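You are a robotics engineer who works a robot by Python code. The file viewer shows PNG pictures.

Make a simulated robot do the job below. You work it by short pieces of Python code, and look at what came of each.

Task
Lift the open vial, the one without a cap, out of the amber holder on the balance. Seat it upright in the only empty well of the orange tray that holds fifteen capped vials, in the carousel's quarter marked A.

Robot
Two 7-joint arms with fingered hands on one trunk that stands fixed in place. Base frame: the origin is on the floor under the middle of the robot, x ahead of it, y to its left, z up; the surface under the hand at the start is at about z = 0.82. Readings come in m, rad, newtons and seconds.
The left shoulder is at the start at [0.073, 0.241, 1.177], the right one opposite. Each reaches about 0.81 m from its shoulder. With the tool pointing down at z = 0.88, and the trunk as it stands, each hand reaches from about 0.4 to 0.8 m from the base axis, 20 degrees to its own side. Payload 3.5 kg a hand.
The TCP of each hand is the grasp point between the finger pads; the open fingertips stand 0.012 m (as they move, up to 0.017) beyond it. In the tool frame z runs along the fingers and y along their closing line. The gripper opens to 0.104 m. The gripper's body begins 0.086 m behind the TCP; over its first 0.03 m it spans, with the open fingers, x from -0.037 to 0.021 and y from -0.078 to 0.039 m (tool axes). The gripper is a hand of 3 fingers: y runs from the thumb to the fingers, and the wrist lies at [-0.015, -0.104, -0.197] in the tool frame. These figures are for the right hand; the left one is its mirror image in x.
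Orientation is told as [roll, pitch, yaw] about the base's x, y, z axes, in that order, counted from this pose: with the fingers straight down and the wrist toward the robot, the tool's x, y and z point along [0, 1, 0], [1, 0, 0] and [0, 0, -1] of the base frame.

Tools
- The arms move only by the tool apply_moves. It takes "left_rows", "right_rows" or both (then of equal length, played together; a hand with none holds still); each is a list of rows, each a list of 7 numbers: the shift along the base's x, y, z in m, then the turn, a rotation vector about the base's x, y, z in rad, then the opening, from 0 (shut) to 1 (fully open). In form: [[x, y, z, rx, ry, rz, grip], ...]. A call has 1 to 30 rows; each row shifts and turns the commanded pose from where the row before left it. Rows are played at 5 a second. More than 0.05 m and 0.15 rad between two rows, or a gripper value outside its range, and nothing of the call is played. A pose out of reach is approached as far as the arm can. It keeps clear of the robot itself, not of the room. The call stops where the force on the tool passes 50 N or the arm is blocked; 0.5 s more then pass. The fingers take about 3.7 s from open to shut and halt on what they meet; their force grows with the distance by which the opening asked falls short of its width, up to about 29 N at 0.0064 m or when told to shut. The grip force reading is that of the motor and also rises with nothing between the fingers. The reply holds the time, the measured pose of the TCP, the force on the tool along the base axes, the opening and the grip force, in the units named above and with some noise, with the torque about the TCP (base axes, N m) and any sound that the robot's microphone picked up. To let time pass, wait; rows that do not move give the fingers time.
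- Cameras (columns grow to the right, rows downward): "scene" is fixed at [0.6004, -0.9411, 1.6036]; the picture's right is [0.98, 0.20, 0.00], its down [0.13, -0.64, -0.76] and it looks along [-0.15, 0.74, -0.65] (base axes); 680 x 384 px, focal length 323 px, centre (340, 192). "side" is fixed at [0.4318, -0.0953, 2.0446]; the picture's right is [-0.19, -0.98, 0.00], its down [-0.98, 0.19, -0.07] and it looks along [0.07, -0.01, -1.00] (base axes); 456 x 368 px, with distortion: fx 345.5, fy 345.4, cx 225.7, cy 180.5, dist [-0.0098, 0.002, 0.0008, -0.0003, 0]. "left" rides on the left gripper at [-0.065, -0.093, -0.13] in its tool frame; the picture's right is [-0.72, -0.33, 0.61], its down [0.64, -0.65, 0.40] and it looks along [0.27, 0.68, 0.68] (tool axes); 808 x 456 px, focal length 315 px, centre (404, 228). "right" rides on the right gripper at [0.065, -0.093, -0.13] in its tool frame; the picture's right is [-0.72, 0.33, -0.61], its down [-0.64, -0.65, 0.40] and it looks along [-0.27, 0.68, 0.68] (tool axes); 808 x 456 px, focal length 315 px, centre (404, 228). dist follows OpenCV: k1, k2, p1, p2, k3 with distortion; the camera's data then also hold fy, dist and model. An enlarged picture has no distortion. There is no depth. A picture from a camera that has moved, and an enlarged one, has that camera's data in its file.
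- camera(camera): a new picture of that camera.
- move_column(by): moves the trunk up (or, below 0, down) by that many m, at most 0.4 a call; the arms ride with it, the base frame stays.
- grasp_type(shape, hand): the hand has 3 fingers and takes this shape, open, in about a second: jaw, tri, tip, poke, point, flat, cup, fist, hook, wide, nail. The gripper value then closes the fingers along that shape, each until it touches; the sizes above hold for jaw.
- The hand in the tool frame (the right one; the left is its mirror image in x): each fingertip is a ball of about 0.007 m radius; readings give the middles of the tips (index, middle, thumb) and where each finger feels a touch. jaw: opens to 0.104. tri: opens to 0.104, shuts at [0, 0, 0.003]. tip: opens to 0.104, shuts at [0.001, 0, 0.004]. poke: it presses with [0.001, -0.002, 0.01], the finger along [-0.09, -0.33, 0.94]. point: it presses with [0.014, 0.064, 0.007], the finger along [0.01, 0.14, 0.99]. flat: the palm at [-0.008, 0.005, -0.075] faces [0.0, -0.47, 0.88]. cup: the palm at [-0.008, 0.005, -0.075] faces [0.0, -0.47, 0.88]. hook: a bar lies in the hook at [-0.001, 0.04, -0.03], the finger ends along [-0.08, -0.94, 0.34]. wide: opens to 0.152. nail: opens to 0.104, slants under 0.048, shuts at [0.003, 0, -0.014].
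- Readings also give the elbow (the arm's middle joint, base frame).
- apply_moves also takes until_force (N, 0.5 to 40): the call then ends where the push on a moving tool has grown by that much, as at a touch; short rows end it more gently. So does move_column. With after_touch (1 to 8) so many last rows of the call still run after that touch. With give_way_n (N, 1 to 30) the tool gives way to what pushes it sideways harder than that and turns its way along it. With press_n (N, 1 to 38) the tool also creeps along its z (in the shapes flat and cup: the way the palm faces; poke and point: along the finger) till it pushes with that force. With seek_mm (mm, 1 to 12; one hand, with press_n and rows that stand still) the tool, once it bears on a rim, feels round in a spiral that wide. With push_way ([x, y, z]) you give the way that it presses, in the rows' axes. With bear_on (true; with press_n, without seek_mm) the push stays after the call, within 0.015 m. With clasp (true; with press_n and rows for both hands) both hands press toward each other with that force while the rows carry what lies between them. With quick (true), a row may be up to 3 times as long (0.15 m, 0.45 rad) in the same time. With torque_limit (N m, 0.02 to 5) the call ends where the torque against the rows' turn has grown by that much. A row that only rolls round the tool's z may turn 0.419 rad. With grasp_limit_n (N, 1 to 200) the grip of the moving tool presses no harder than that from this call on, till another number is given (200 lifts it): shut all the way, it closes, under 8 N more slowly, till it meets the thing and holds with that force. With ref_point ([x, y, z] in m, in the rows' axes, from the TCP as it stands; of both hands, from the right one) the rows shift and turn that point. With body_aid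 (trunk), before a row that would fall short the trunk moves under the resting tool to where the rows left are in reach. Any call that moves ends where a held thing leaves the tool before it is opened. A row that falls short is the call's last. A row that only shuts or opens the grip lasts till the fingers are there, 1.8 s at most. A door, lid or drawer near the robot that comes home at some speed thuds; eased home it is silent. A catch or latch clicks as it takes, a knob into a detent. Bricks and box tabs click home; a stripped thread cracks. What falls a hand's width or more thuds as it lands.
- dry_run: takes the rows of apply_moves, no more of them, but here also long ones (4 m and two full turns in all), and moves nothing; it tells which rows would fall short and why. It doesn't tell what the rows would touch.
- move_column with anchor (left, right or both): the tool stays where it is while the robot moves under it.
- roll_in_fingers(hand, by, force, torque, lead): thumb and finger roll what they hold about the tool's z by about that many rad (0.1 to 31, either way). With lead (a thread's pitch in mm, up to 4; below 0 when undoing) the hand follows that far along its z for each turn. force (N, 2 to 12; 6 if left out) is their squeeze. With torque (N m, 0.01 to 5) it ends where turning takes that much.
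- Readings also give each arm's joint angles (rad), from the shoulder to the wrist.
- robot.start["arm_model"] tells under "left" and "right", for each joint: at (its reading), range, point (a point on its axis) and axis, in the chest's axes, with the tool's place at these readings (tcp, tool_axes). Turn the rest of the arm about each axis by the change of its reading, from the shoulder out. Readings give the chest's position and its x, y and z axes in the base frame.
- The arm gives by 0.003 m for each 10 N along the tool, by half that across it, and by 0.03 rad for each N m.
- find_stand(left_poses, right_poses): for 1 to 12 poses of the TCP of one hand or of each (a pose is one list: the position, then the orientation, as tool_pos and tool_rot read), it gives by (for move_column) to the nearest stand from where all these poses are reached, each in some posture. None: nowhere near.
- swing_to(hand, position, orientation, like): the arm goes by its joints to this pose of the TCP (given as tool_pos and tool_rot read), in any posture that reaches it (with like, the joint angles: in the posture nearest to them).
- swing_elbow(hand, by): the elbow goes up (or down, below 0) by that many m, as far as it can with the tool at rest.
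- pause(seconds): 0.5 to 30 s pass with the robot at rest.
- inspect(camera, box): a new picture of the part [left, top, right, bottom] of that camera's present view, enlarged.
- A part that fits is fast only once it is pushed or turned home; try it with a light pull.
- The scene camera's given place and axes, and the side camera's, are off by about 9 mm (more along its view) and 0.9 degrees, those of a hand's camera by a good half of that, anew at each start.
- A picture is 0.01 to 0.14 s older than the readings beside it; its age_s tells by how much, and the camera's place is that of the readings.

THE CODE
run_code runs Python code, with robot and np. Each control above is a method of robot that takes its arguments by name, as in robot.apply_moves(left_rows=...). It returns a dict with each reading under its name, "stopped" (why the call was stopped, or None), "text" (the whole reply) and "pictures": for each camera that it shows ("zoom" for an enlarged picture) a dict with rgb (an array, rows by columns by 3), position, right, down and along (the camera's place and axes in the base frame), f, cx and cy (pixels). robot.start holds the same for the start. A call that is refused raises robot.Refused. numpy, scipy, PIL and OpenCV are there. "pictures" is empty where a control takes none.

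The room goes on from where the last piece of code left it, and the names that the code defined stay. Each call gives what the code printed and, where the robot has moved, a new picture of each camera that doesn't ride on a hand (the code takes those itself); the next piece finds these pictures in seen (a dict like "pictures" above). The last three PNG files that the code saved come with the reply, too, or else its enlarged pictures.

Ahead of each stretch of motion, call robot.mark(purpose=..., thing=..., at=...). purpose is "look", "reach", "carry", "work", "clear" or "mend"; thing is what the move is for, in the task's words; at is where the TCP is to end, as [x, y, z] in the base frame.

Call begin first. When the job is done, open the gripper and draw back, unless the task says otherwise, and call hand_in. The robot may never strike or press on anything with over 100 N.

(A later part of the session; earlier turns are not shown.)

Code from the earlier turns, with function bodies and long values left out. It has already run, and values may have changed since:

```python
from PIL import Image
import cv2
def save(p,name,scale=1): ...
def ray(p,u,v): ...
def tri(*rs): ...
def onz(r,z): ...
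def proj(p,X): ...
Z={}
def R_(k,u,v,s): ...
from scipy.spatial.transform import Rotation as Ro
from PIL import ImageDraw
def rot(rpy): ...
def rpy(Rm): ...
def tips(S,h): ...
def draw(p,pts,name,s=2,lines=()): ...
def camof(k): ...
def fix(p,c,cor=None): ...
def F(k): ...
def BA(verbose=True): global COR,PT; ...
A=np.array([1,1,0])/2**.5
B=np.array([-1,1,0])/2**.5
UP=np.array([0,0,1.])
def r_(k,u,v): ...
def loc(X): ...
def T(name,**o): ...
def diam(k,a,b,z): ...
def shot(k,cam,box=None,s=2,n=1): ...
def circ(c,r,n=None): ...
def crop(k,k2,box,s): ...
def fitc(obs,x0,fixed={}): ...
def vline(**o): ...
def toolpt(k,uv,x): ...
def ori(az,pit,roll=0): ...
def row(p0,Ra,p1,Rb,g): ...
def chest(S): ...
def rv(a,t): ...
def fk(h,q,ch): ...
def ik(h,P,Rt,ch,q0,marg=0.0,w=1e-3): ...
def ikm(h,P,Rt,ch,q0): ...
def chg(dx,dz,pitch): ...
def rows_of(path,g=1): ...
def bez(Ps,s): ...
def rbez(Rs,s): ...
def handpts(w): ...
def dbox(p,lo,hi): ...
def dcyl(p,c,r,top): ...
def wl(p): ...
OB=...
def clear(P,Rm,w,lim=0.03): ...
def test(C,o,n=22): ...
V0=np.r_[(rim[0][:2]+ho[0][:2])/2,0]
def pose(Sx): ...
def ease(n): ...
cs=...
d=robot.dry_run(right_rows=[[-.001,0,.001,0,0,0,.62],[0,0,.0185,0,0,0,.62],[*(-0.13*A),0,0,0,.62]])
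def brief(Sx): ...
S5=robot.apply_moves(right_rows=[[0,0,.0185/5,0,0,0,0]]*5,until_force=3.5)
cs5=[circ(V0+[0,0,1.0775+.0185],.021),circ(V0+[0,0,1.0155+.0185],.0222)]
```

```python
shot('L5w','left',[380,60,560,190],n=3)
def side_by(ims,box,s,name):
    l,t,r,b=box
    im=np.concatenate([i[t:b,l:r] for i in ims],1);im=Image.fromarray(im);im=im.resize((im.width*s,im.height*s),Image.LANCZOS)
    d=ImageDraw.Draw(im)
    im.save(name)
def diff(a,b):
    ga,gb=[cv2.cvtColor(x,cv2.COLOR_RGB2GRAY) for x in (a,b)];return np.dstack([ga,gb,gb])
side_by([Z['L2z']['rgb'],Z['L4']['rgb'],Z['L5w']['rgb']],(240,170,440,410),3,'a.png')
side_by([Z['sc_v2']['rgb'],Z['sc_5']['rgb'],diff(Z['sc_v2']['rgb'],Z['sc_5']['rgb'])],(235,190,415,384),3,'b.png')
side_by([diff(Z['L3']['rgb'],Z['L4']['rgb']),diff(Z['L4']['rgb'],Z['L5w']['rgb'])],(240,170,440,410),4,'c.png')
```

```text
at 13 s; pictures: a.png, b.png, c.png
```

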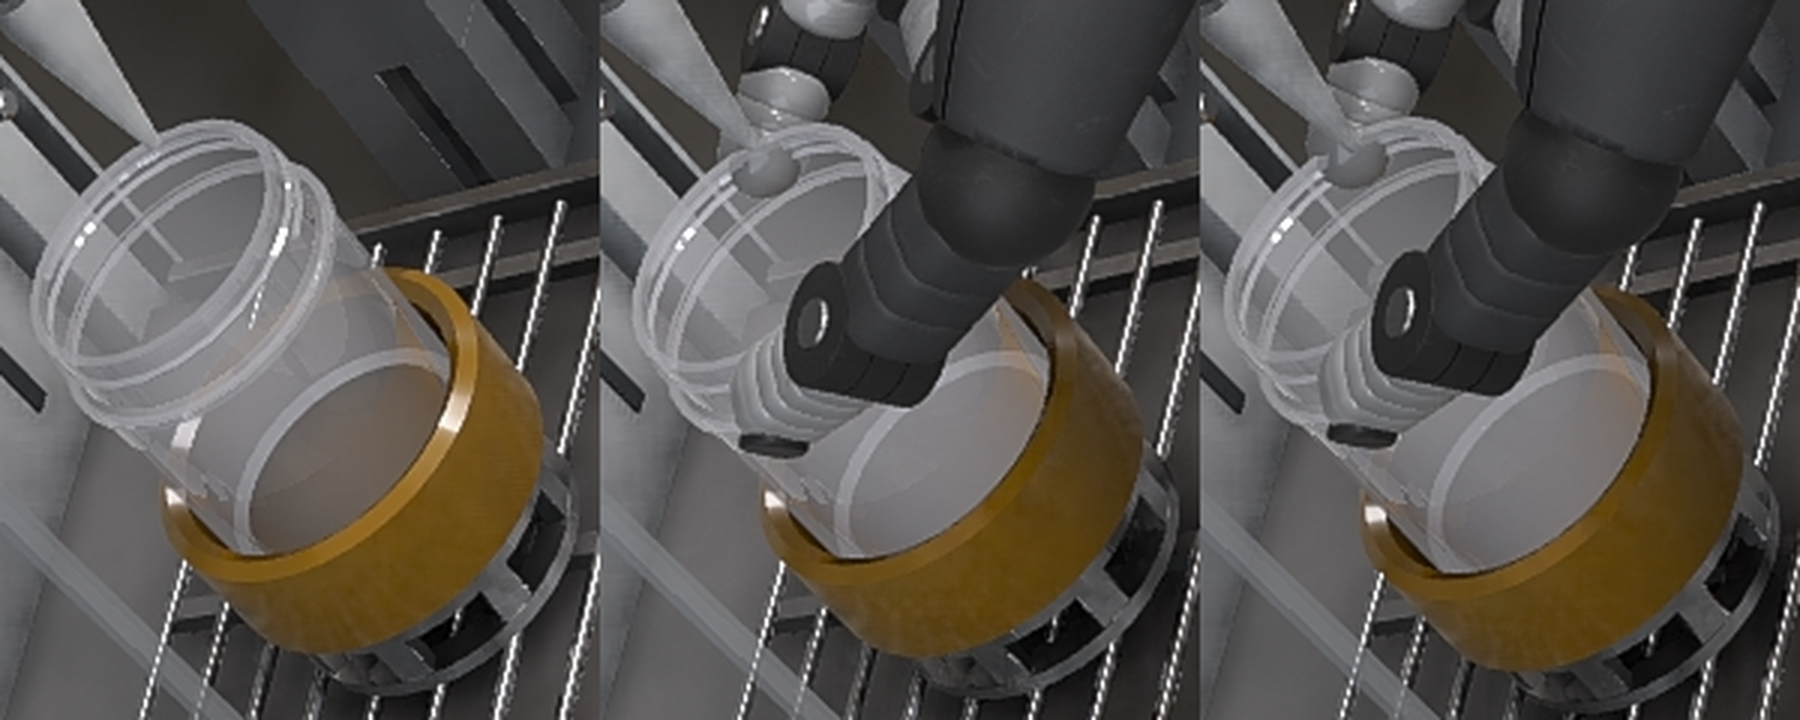

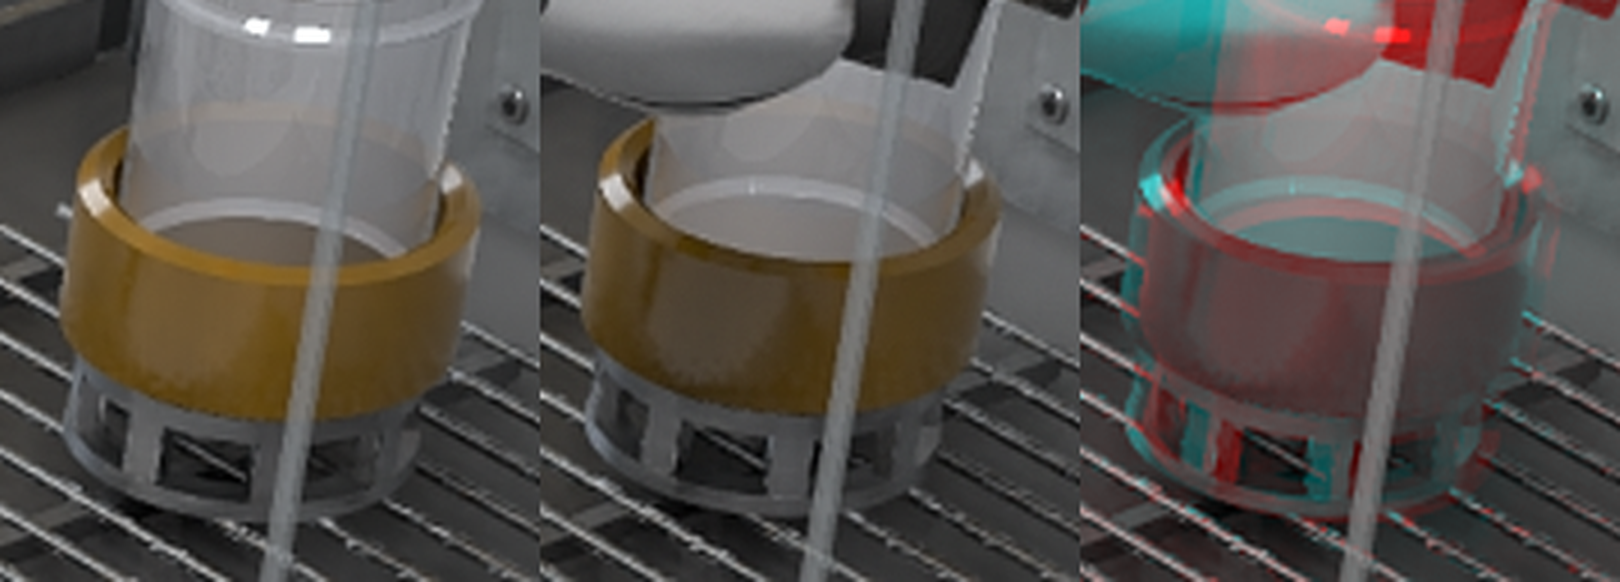

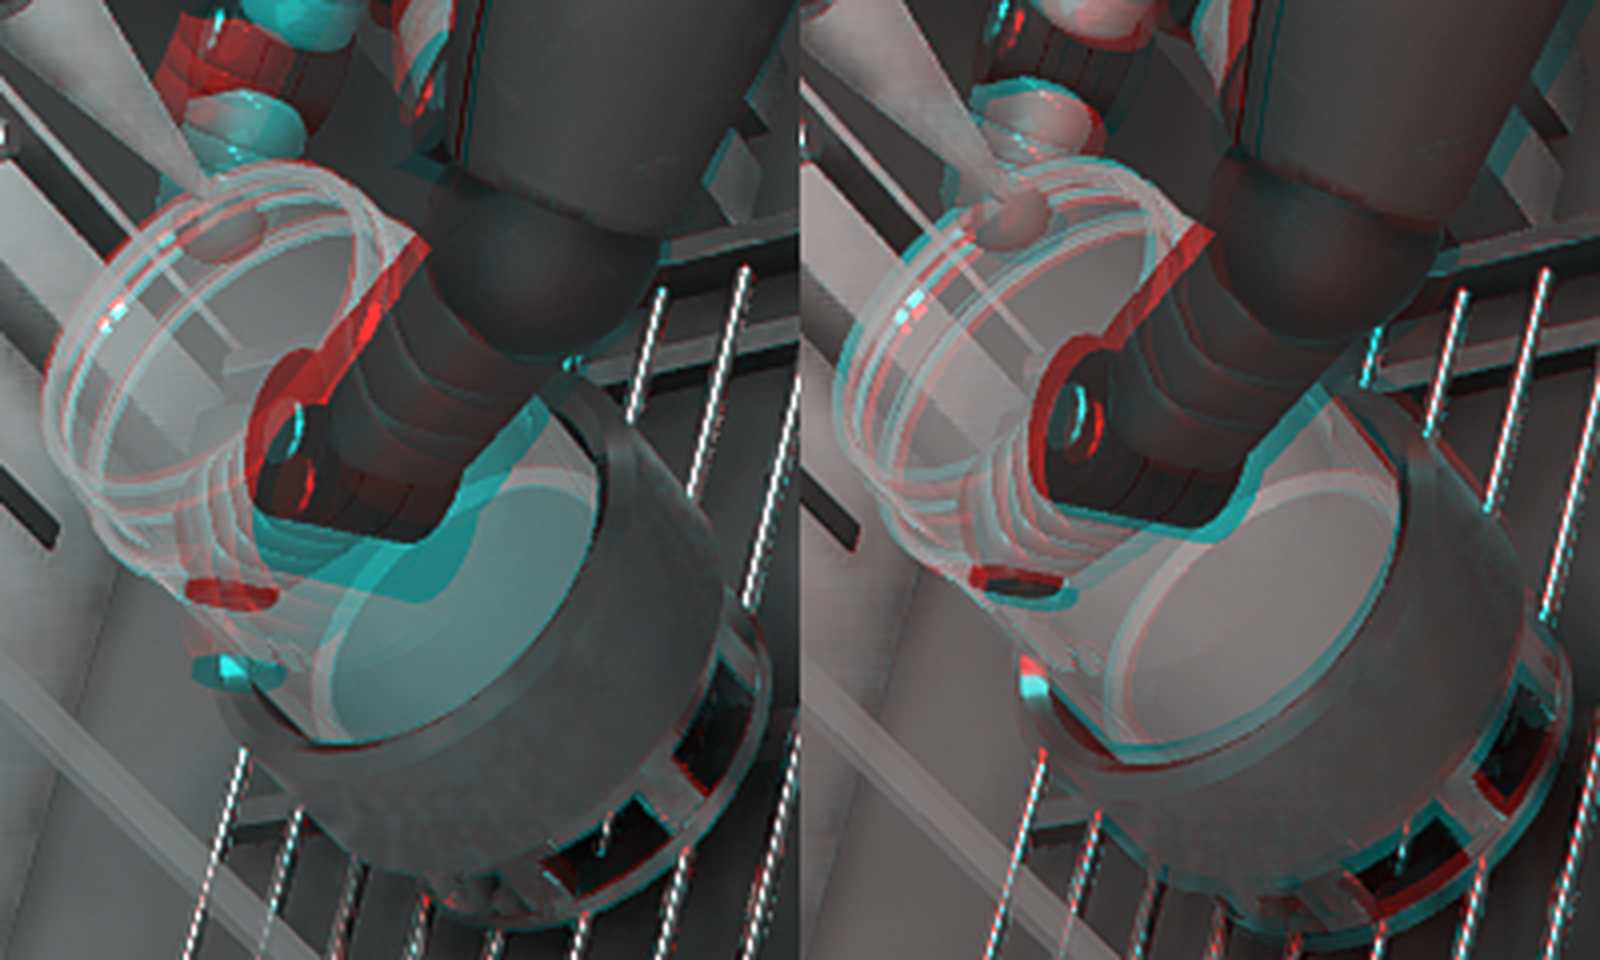

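```python
P5,R5=pose(S5)
robot.mark(purpose='carry',thing='the open vial, out from under the cone above the holder',at=(P5-0.021*A+[0,0,-.0018]).tolist())
e=np.diff(ease(7))
rr=[[0,0,-.0018,0,0,0,0]]+[[*(-0.021*A*x),0,0,0,0] for x in e]
S6=robot.apply_moves(right_rows=rr,until_force=3.5);brief(S6)
shot('R6','right',[260,170,560,400],n=2);save(Z['R6'],'a.png',2)
shot('L6','left',[400,90,520,180],n=2);save(Z['L6'],'b.png',2)
shot('si_6','side',[76,138,118,172],3,n=3);save(Z['si_6'],'c.png',3)
print([loc(t) for t in tips(S6,'right')])
```

```text
clock: 14.6
right_tool_pos: [0.6424, 0.2427, 1.0746]
right_tool_rot: [1.122, -0.001, -0.434]
right_force: [0.8, 0.2, -0.3]
right_ft_torque: [0.03, -0.02, 0.01]
right_grip_width: 0.0358
right_grasp_force: 11.6
right_shape: tip
right_fingertips: [[-0.0005, 0.0223, 0.0047], [-0.0092, -0.0031, -0.0583], [0.0002, -0.0284, 0.0028]]
right_touch: [[-0.0002, 0.0185, 0.003], -, [-0.0001, -0.023, 0.0043]]
right_joint angles: [1.587, -0.264, -1.485, 0.997, 0.321, -0.883, 2.506]
right_elbow: [0.3518, -0.1355, 1.1409]
right joints allow a turn about the tool's z of: [0.524, -1.047] 
stopped: None
[array([-0.0135, -0.0223,  1.0721]), array([-0.0791, -0.0193,  1.0916]), array([-0.0323,  0.0248,  1.0735])]
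at 15 s; pictures: scene, side, a.png, b.png, c.png
```

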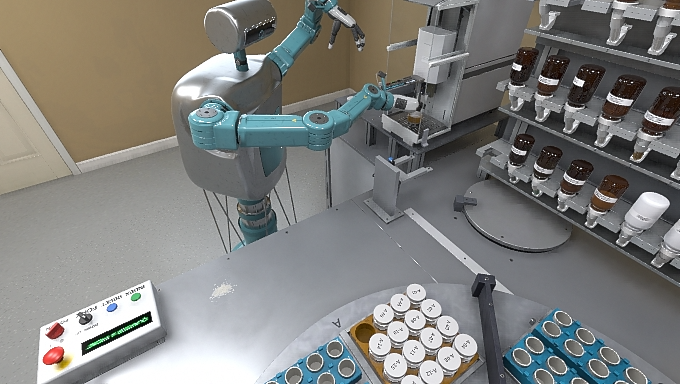

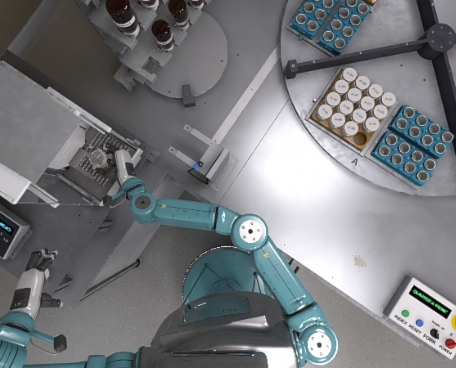

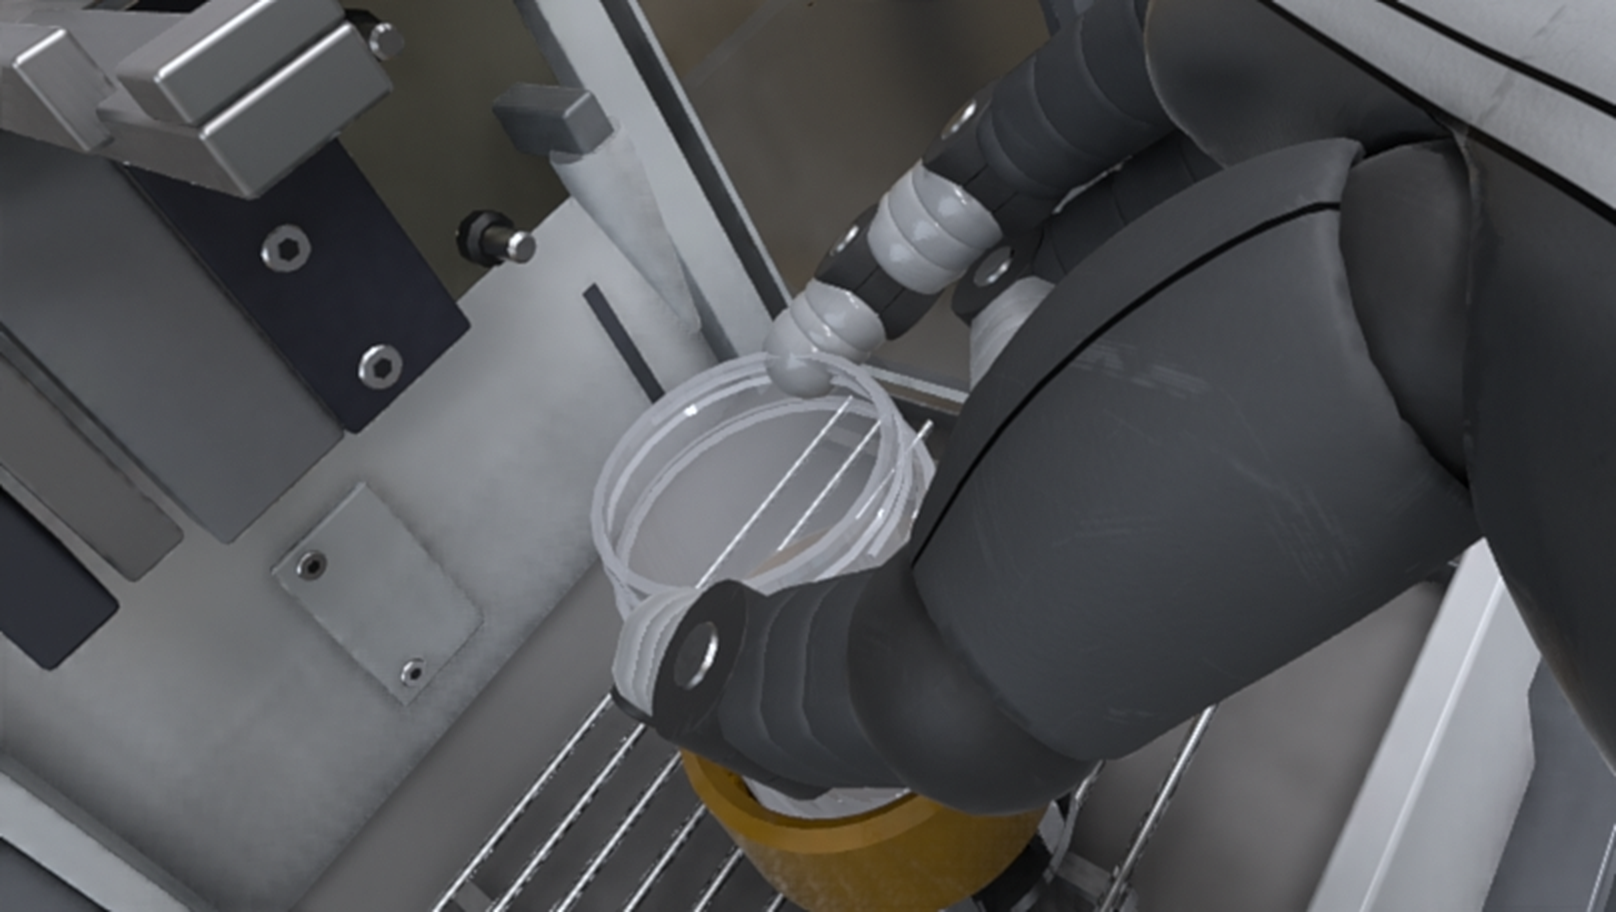

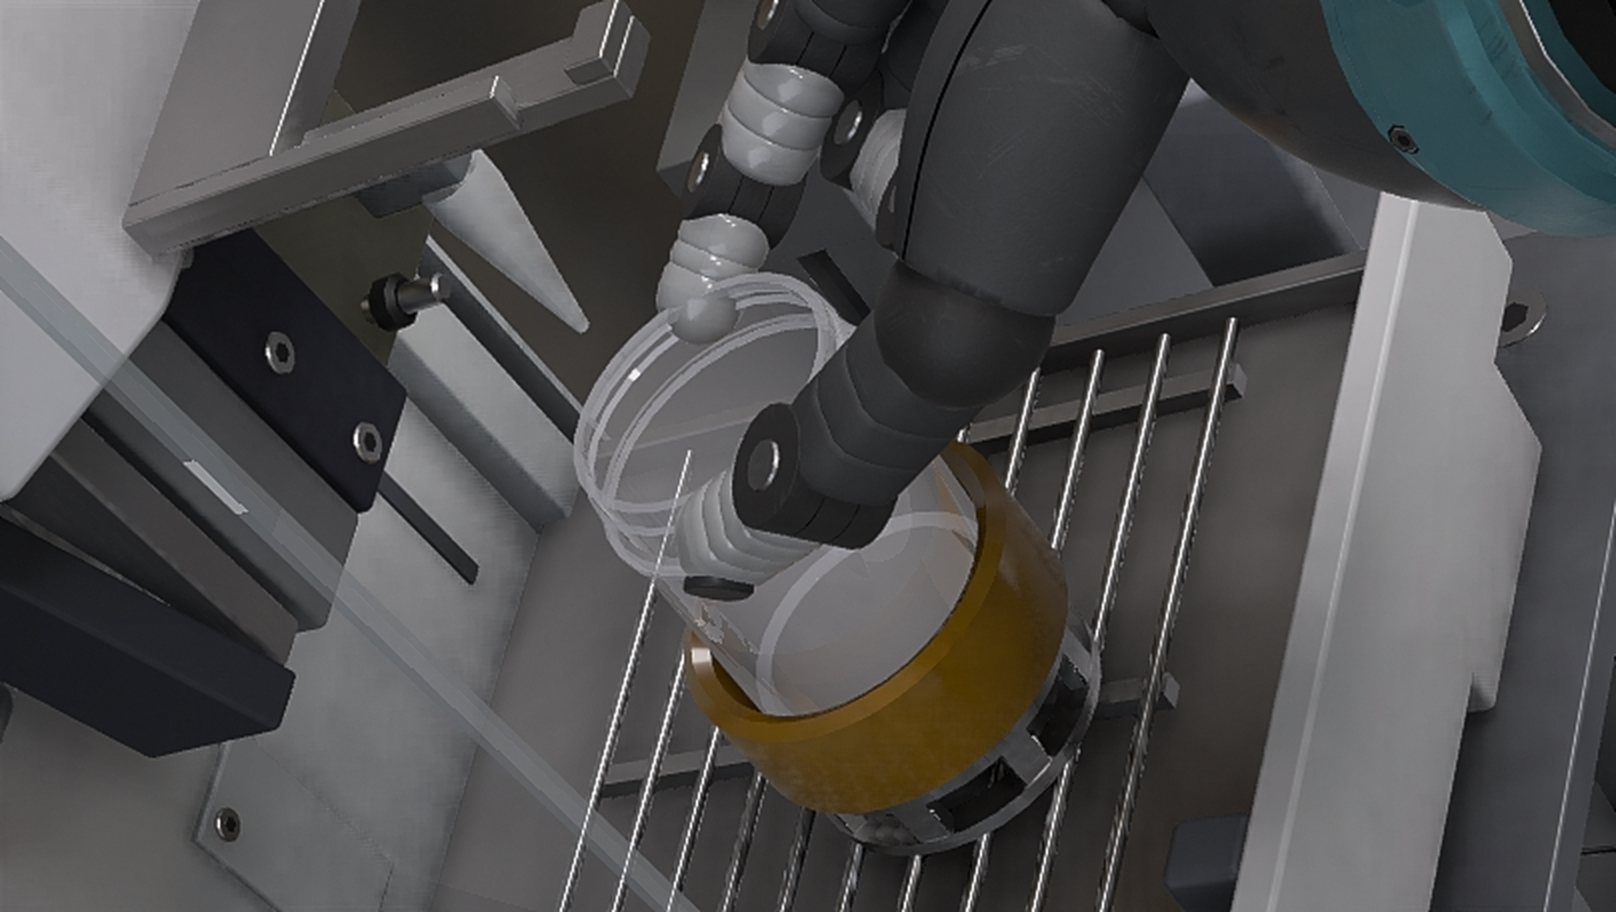

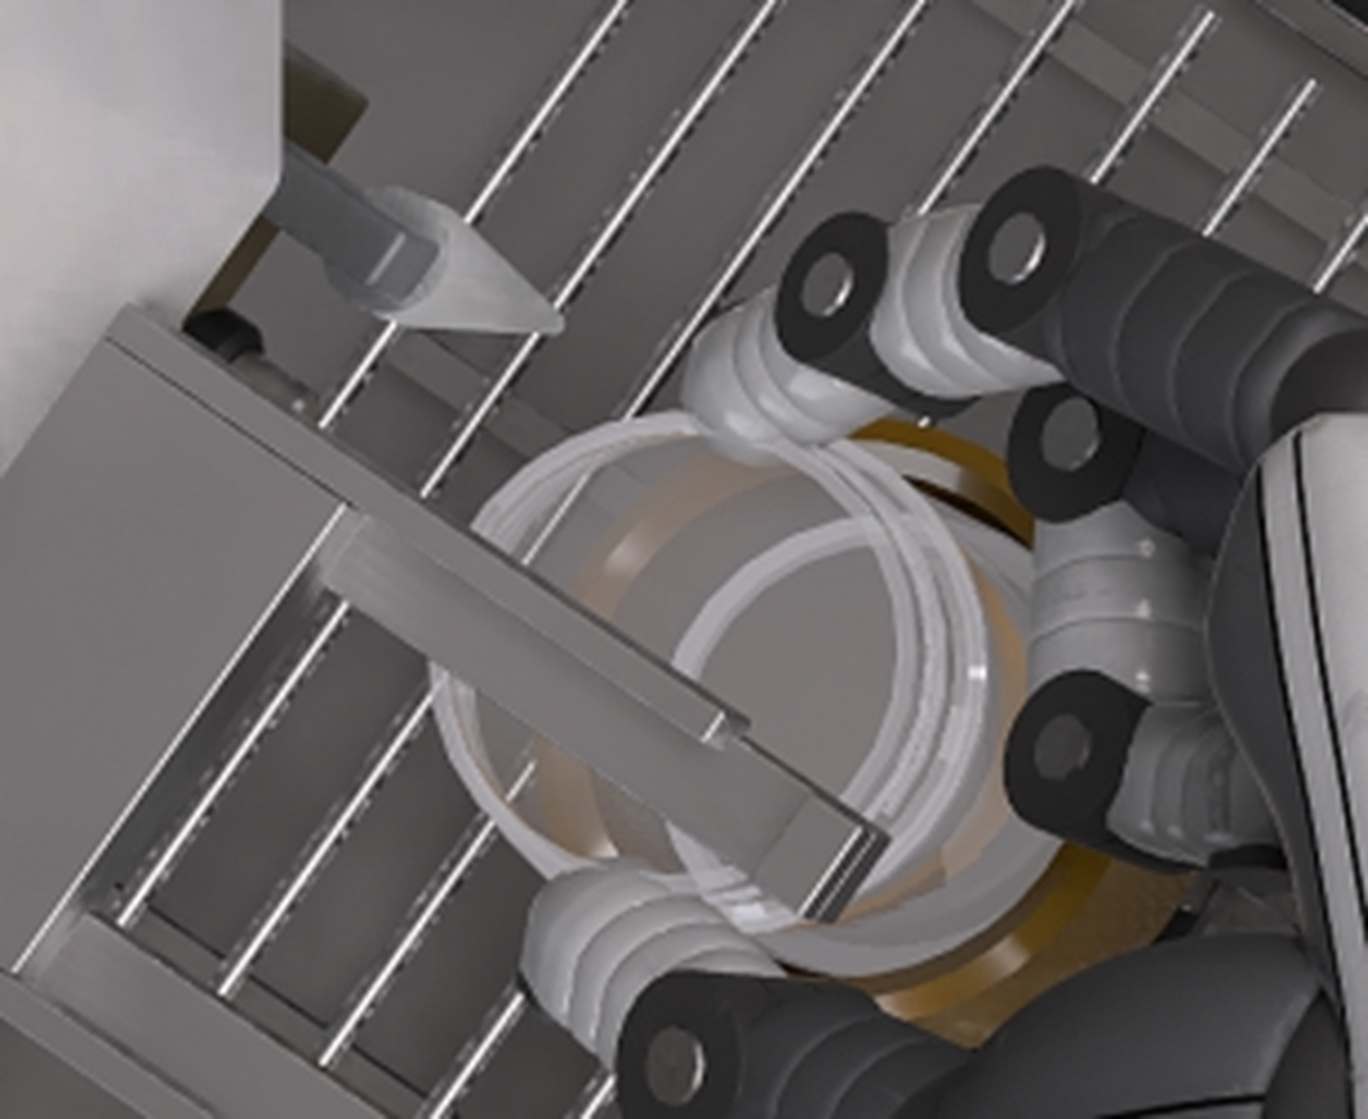

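```python
P6,R6=pose(S6);print(clear(P6+[0,0,.023],R6,.04))
robot.mark(purpose='carry',thing='the open vial',at=[0.572,-0.582,0.912])
S7=robot.apply_moves(right_rows=[[0,0,.023*x,0,0,0,0] for x in (.12,.17,.2,.2,.19,.12)],until_force=3.5);brief(S7)
shot('R7','right',[260,170,560,440],n=2)
shot('L7','left',[400,90,520,180],n=2);save(Z['L7'],'a.png',2)
shot('sc_7','scene',[392,84,440,128],n=3);save(Z['sc_7'],'b.png',2)
shot('si_7','side',[79,141,121,175],3,n=3);save(Z['si_7'],'c.png',3)
```

```text
{'glassR': (0.0081, 'mid2'), 'fork': (0.0215, 'thb2')}
clock: 16.1
right_tool_pos: [0.6419, 0.2426, 1.0971]
right_tool_rot: [1.122, 0.001, -0.434]
right_force: [-0.4, -0.1, -1.4]
right_ft_torque: [0.03, -0.04, -0.05]
right_grip_width: 0.0358
right_grasp_force: 12.0
right_shape: tip
right_fingertips: [[-0.0005, 0.0223, 0.0047], [-0.0092, -0.0031, -0.0583], [0.0002, -0.0284, 0.0028]]
right_touch: [[0.0003, 0.0185, 0.0028], -, [0.0001, -0.0231, 0.0036]]
right_joint angles: [1.646, -0.26, -1.484, 1.004, 0.389, -0.901, 2.487]
right_elbow: [0.3549, -0.1364, 1.1572]
right joints allow a turn about the tool's z of: [0.524, -1.047] 
stopped: None
at 16 s; pictures: scene, side, a.png, b.png, c.png
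```

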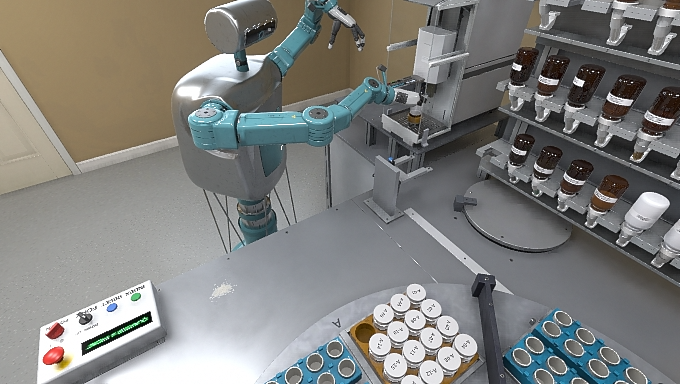

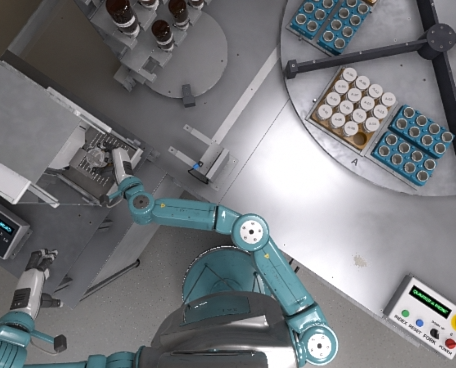

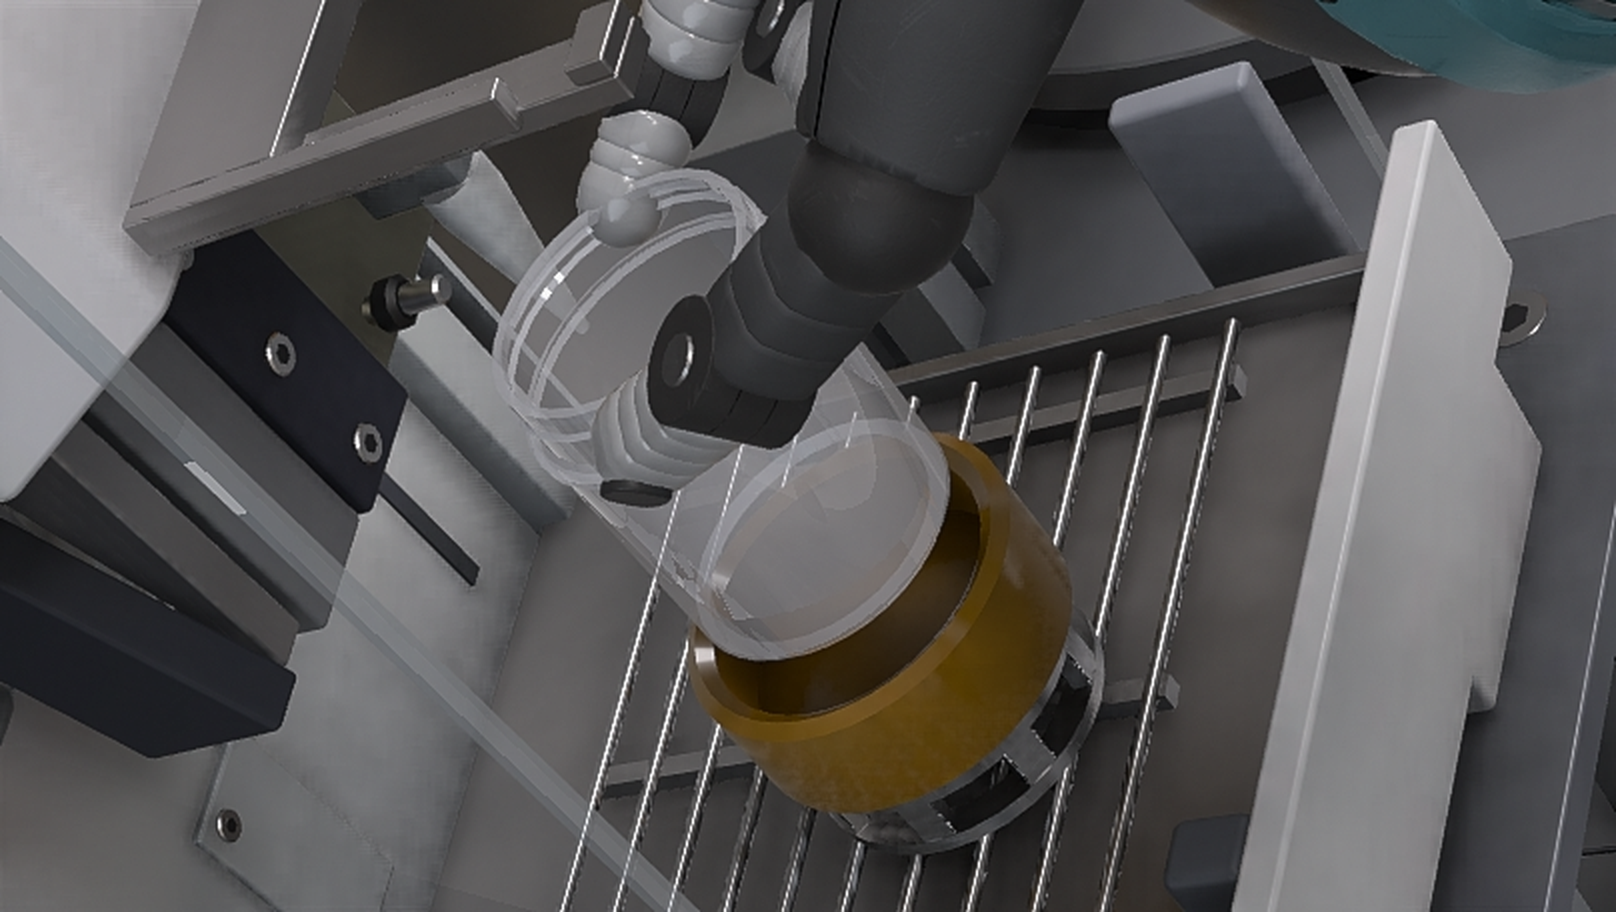

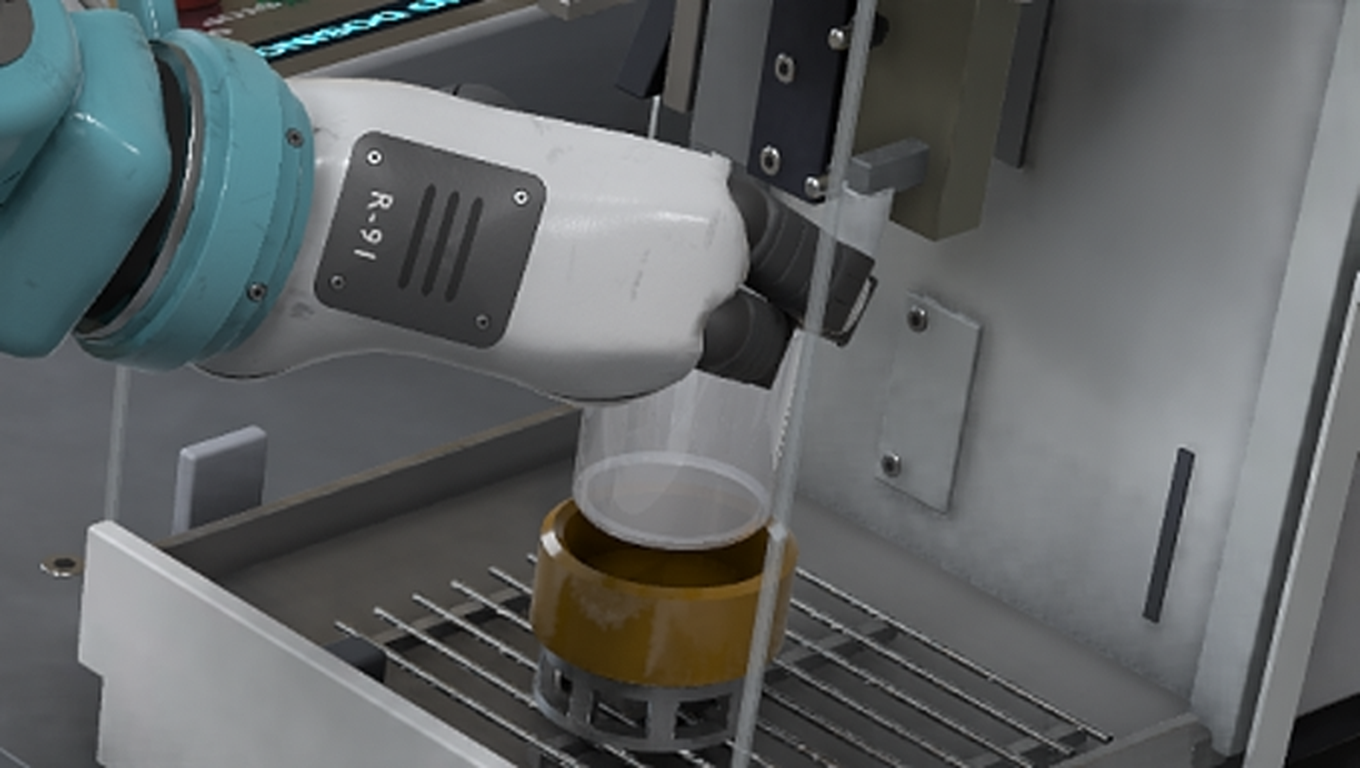

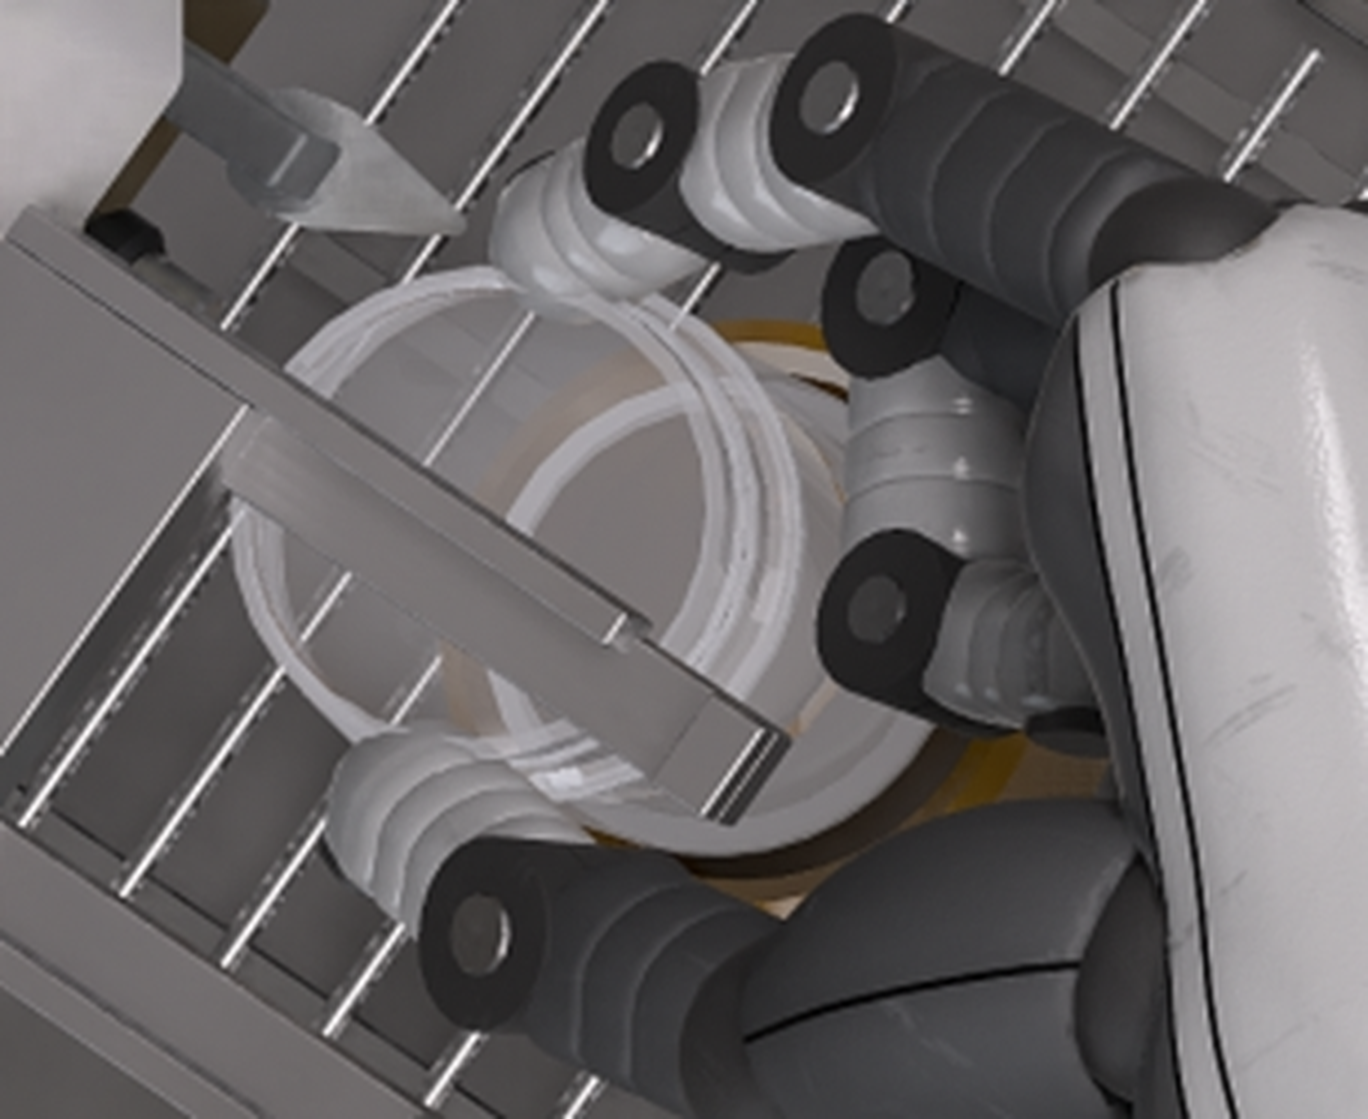

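```python
P7,R7=pose(S7)
rimi=fitc(dict(si_7=[(708,520),(690,420),(640,345),(480,288),(380,322),(252,540),(290,650),(370,712),(670,640)],L7=[(507,360),(520,395),(560,408),(737,230),(720,193)]),[.64,.247,1.1,.019]);print(rimi)
bot=fitc(dict(sc_7=[(573,492),(771,510),(680,549),(620,540),(735,543)],L7=[(770,660),(850,631),(920,560),(950,490),(715,640)],si_7=[(710,855),(850,820),(930,735),(610,838)]),[.64,.247,1.04,.022]);print(bot)
flo=fitc(dict(sc_7=[(670,461),(610,469),(740,480)],L7=[(880,434),(800,462),(735,530)],si_7=[(535,530),(590,450),(680,408)]),[.64,.247,1.04,.02]);print(flo)
ax=rimi[0][:3]-bot[0][:3];print(ax,np.linalg.norm(ax))
ax/=np.linalg.norm(ax);bt=R7.T@(bot[0][:3]-P7);axt=R7.T@ax;print(bt,axt,np.degrees(np.arccos(ax[2])))
WELL=dict(sc_well=[(505,277),(381,395),(628,395),(505,519),(420,310),(590,310),(415,480)],si_tray=[(476,586),(581,586),(528,637),(528,534)])
w=fitc(WELL,[.575,-.578,.884,.024]);print('well',w)
TUBE=dict(sc_well=[(140,485),(40,590),(240,585),(140,686)],si_tray=[(668,678),(749,678),(708,638),(708,718)])
tb=fitc(TUBE,[.52,-.65,.9,.02])[0];print(tb)
W=np.r_[w[0][:2],0]
OB['tube']=lambda p:min(dcyl(p,tb[:2]-i*.046*A[:2]-j*.046*B[:2],.018,tb[2]) for i in range(4) for j in range(2))
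def upright(Rm,axt):
    a=Rm@axt;c=np.cross(a,UP);return Ro.from_rotvec(c/np.linalg.norm(c)*np.arcsin(np.linalg.norm(c))).as_matrix()@Rm
Rw=upright(ori(-3,26),axt);Pseat=W+[0,0,.856]-Rw@bt;Pab=W+[0,0,.932]-Rw@bt
print(Pseat,Pab,Rw[:,2],clear(Pseat,Rw,.04))
ctrl=[P7,P7-0.09*A+0.02*B+[0,0,.005],P7-0.17*A+0.02*B+[0,0,.01],[0.47,0.0,1.17],[0.56,-0.25,1.19],[0.57,-0.5,1.12],Pab+[0,0,.07],Pab]
sd=np.linspace(0,1,400);Pd=np.array([bez(ctrl,s) for s in sd]);Ld=np.r_[0,np.cumsum(np.linalg.norm(np.diff(Pd,axis=0),axis=1))];print(Ld[-1])
v=np.minimum(1,np.minimum((np.arange(30)+.7)/7,(29.6-np.arange(30))/5));Ls=np.r_[0,np.cumsum(v)]/v.sum()*Ld[-1]
def sm(x): x=np.clip(x,0,1);return x*x*(3-2*x)
path=[(bez(ctrl,np.interp(l,Ld,sd)),rbez([R7,Rw],sm((l-0.03)/(Ld[-1]-0.05)))) for l in Ls]
for p,Rm in path:
    b=p+Rm@bt;print(p,clear(p,Rm,.04,.04),{k:round(f(b)-.023,3) for k,f in OB.items() if f(b)<.06})
rr=rows_of(path,0);print(np.linalg.norm(np.array(rr)[:,:3],axis=1).max())
print(robot.dry_run(right_rows=rr)['text']);print(robot.dry_run(right_rows=rows_of(path[::2]+[(Pseat,Rw)],0))['text'])
```

```text
(array([0.6425, 0.2473, 1.0993, 0.0195]), np.float64(0.00031))
(array([0.6415, 0.248 , 1.0413, 0.0219]), np.float64(0.00035))
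(array([0.6409, 0.2486, 1.0407, 0.0201]), np.float64(0.00044))
[ 0.001  -0.0007  0.058 ] 0.05806207529684325
[-0.0482 -0.0026  0.0285] [ 0.8988  0.0194 -0.438 ] 1.1997877211782875
well (array([ 0.5746, -0.5812,  0.8829,  0.0241]), np.float64(0.00029))
[ 0.5153 -0.641   0.907   0.0181]
[ 0.5701 -0.5825  0.9119] [ 0.5701 -0.5825  0.9879] [ 0.8973 -0.0555 -0.438 ] {'c14': (0.0075, 'idx0'), 'tray': (0.018, 'thb0'), 'tube': (0.0018, 'mid1'), 'c09': (0.0061, 'thb0')}
0.9276330141638033
[0.6419 0.2426 1.0971] {'plate': (0.0314, 'idx0'), 'glassR': (0.0085, 'mid2'), 'head': (0.0355, 'idx1'), 'fork': (0.0221, 'thb2')} {'front': np.float64(0.009)}
[0.6387 0.2405 1.0973] {'plate': (0.0349, 'idx0'), 'glassR': (0.0104, 'mid2'), 'head': (0.0374, 'idx1'), 'fork': (0.0244, 'thb2')} {'front': np.float64(0.009)}
[0.631  0.2354 1.0978] {'glassR': (0.0148, 'mid2'), 'fork': (0.0298, 'thb2')} {'front': np.float64(0.01)}
[0.619  0.227  1.0988] {'glassR': (0.0208, 'mid2'), 'fork': (0.0385, 'thb2')} {'front': np.float64(0.011)}
[0.6033 0.2144 1.1005] {'glassR': (0.0247, 'idx2')} {'front': np.float64(0.013)}
[0.5851 0.1966 1.1034] {'glassR': (0.0363, 'idx2')} {'front': np.float64(0.016)}
[0.5664 0.1723 1.1082] {} {'front': np.float64(0.033)}
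[0.5498 0.1404 1.1147] {} {}
[0.5379 0.1049 1.1217] {} {}
[0.5303 0.068  1.1281] {} {}
[0.5261 0.0305 1.1337] {} {}
[ 0.5242 -0.0073  1.1382] {} {}
[ 0.5241 -0.0453  1.1416] {} {}
[ 0.5254 -0.0834  1.1439] {} {}
[ 0.5276 -0.1215  1.145 ] {} {}
[ 0.5306 -0.1596  1.145 ] {} {}
[ 0.5341 -0.1976  1.1438] {} {}
[ 0.5379 -0.2355  1.1414] {} {}
[ 0.542  -0.2732  1.1378] {} {}
[ 0.5462 -0.3109  1.1328] {} {}
[ 0.5504 -0.3483  1.1265] {} {}
[ 0.5545 -0.3854  1.1186] {} {}
[ 0.5584 -0.4221  1.1089] {} {}
[ 0.562  -0.4582  1.0972] {} {}
[ 0.5651 -0.4934  1.0828] {} {}
[ 0.5676 -0.527   1.0648] {} {}
[ 0.5692 -0.555   1.0437] {} {}
[ 0.5699 -0.5725  1.0226] {} {'c09': np.float64(0.028), 'c14': np.float64(0.035)}
[ 0.57   -0.5803  1.0045] {} {'c09': np.float64(0.015), 'c14': np.float64(0.017)}
[ 0.5701 -0.5823  0.9925] {} {'c09': np.float64(0.009), 'c14': np.float64(0.008), 'tray': np.float64(0.029)}
[ 0.5701 -0.5825  0.9879] {} {'c09': np.float64(0.006), 'c14': np.float64(0.006), 'tray': np.float64(0.024)}
0.03817282457688473
every row is in reach
right fingertips at the last pose, as now bent (base frame): [[0.572, -0.605, 0.986], [0.514, -0.575, 1.005], [0.574, -0.554, 0.986]]
every row is in reach
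right fingertips at the last pose, as now bent (base frame): [[0.572, -0.605, 0.91], [0.514, -0.575, 0.929], [0.574, -0.554, 0.91]]
at 16 s; pictures: scene, side
```

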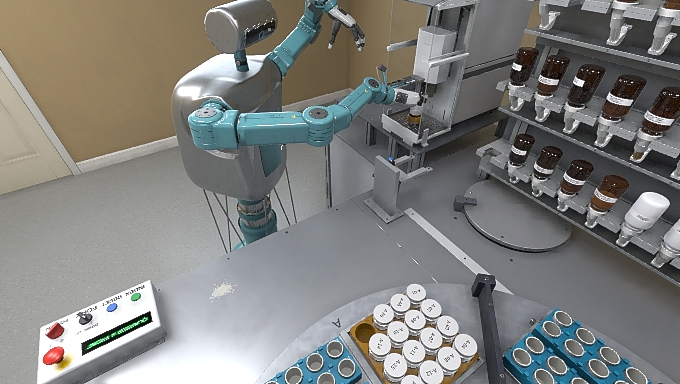

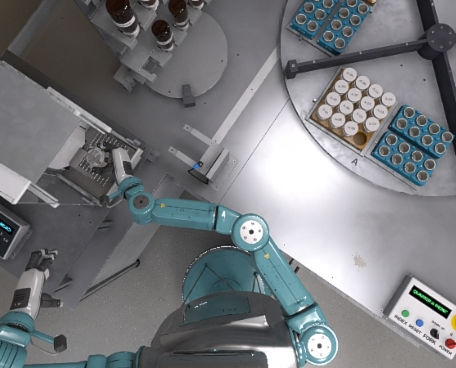

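```python
Rw=upright(ori(-5,26),axt);Pab=W+[0,0,.932]-Rw@bt
ctrl[-2:]=[Pab+[0,0,.07],Pab]
path=[(bez(ctrl,np.interp(l,Ld,sd)),rbez([R7,Rw],sm((l-0.03)/(Ld[-1]-0.05)))) for l in Ls]
rr=rows_of(path,0)
robot.mark(purpose='carry',thing='the open vial, to the empty well of the orange tray',at=(W+[0,0,.858]-Rw@bt).tolist())
S8=robot.apply_moves(right_rows=rr);brief(S8);print(Pab,rpy(Rw))
P8,R8=pose(S8)
cs=[circ(P8+R8@bt,.022,R8@axt),circ(P8+R8@(bt+.058*axt),.0211,R8@axt),circ(W+[0,0,.8829],.024)]
shot('R8','right',[300,200,620,456],n=3);draw(F('R8'),[],'a.png',2,cs)
shot('sc_8','scene',[315,265,425,360],n=3);draw(F('sc_8'),[],'b.png',2,cs)
shot('si_8','side',[330,105,390,155],3,n=3);draw(F('si_8'),[],'c.png',3,cs)
```

```text
clock: 20.9
right_tool_pos: [0.5571, -0.4311, 1.1044]
right_tool_rot: [1.111, -0.017, -1.522]
right_force: [-0.2, -0.4, 0.3]
right_ft_torque: [-0.02, 0.01, -0.01]
right_grip_width: 0.0153
right_grasp_force: 0.0
right_shape: tip
right_fingertips: [[0.0011, 0.0123, 0.0035], [-0.0093, -0.004, -0.049], [0.0001, -0.015, 0.0015]]
right_joint angles: [1.393, 1.337, -1.215, 2.215, 0.319, -1.546, 2.749]
right_elbow: [0.1683, -0.5271, 1.1592]
right joints allow a turn about the tool's z of: [1.047, -1.92]
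heard: thud
stopped in row 23 (right hand): the held thing left the tool; the commanded pose is now the measured one 
stopped: stopped in row 23 (right hand): the held thing left the tool; the commanded pose is now the measured one
[ 0.57   -0.5823  0.9879] [ 1.1174 -0.0194 -1.6581]
at 22 s; pictures: scene, side, a.png, b.png, c.png
```

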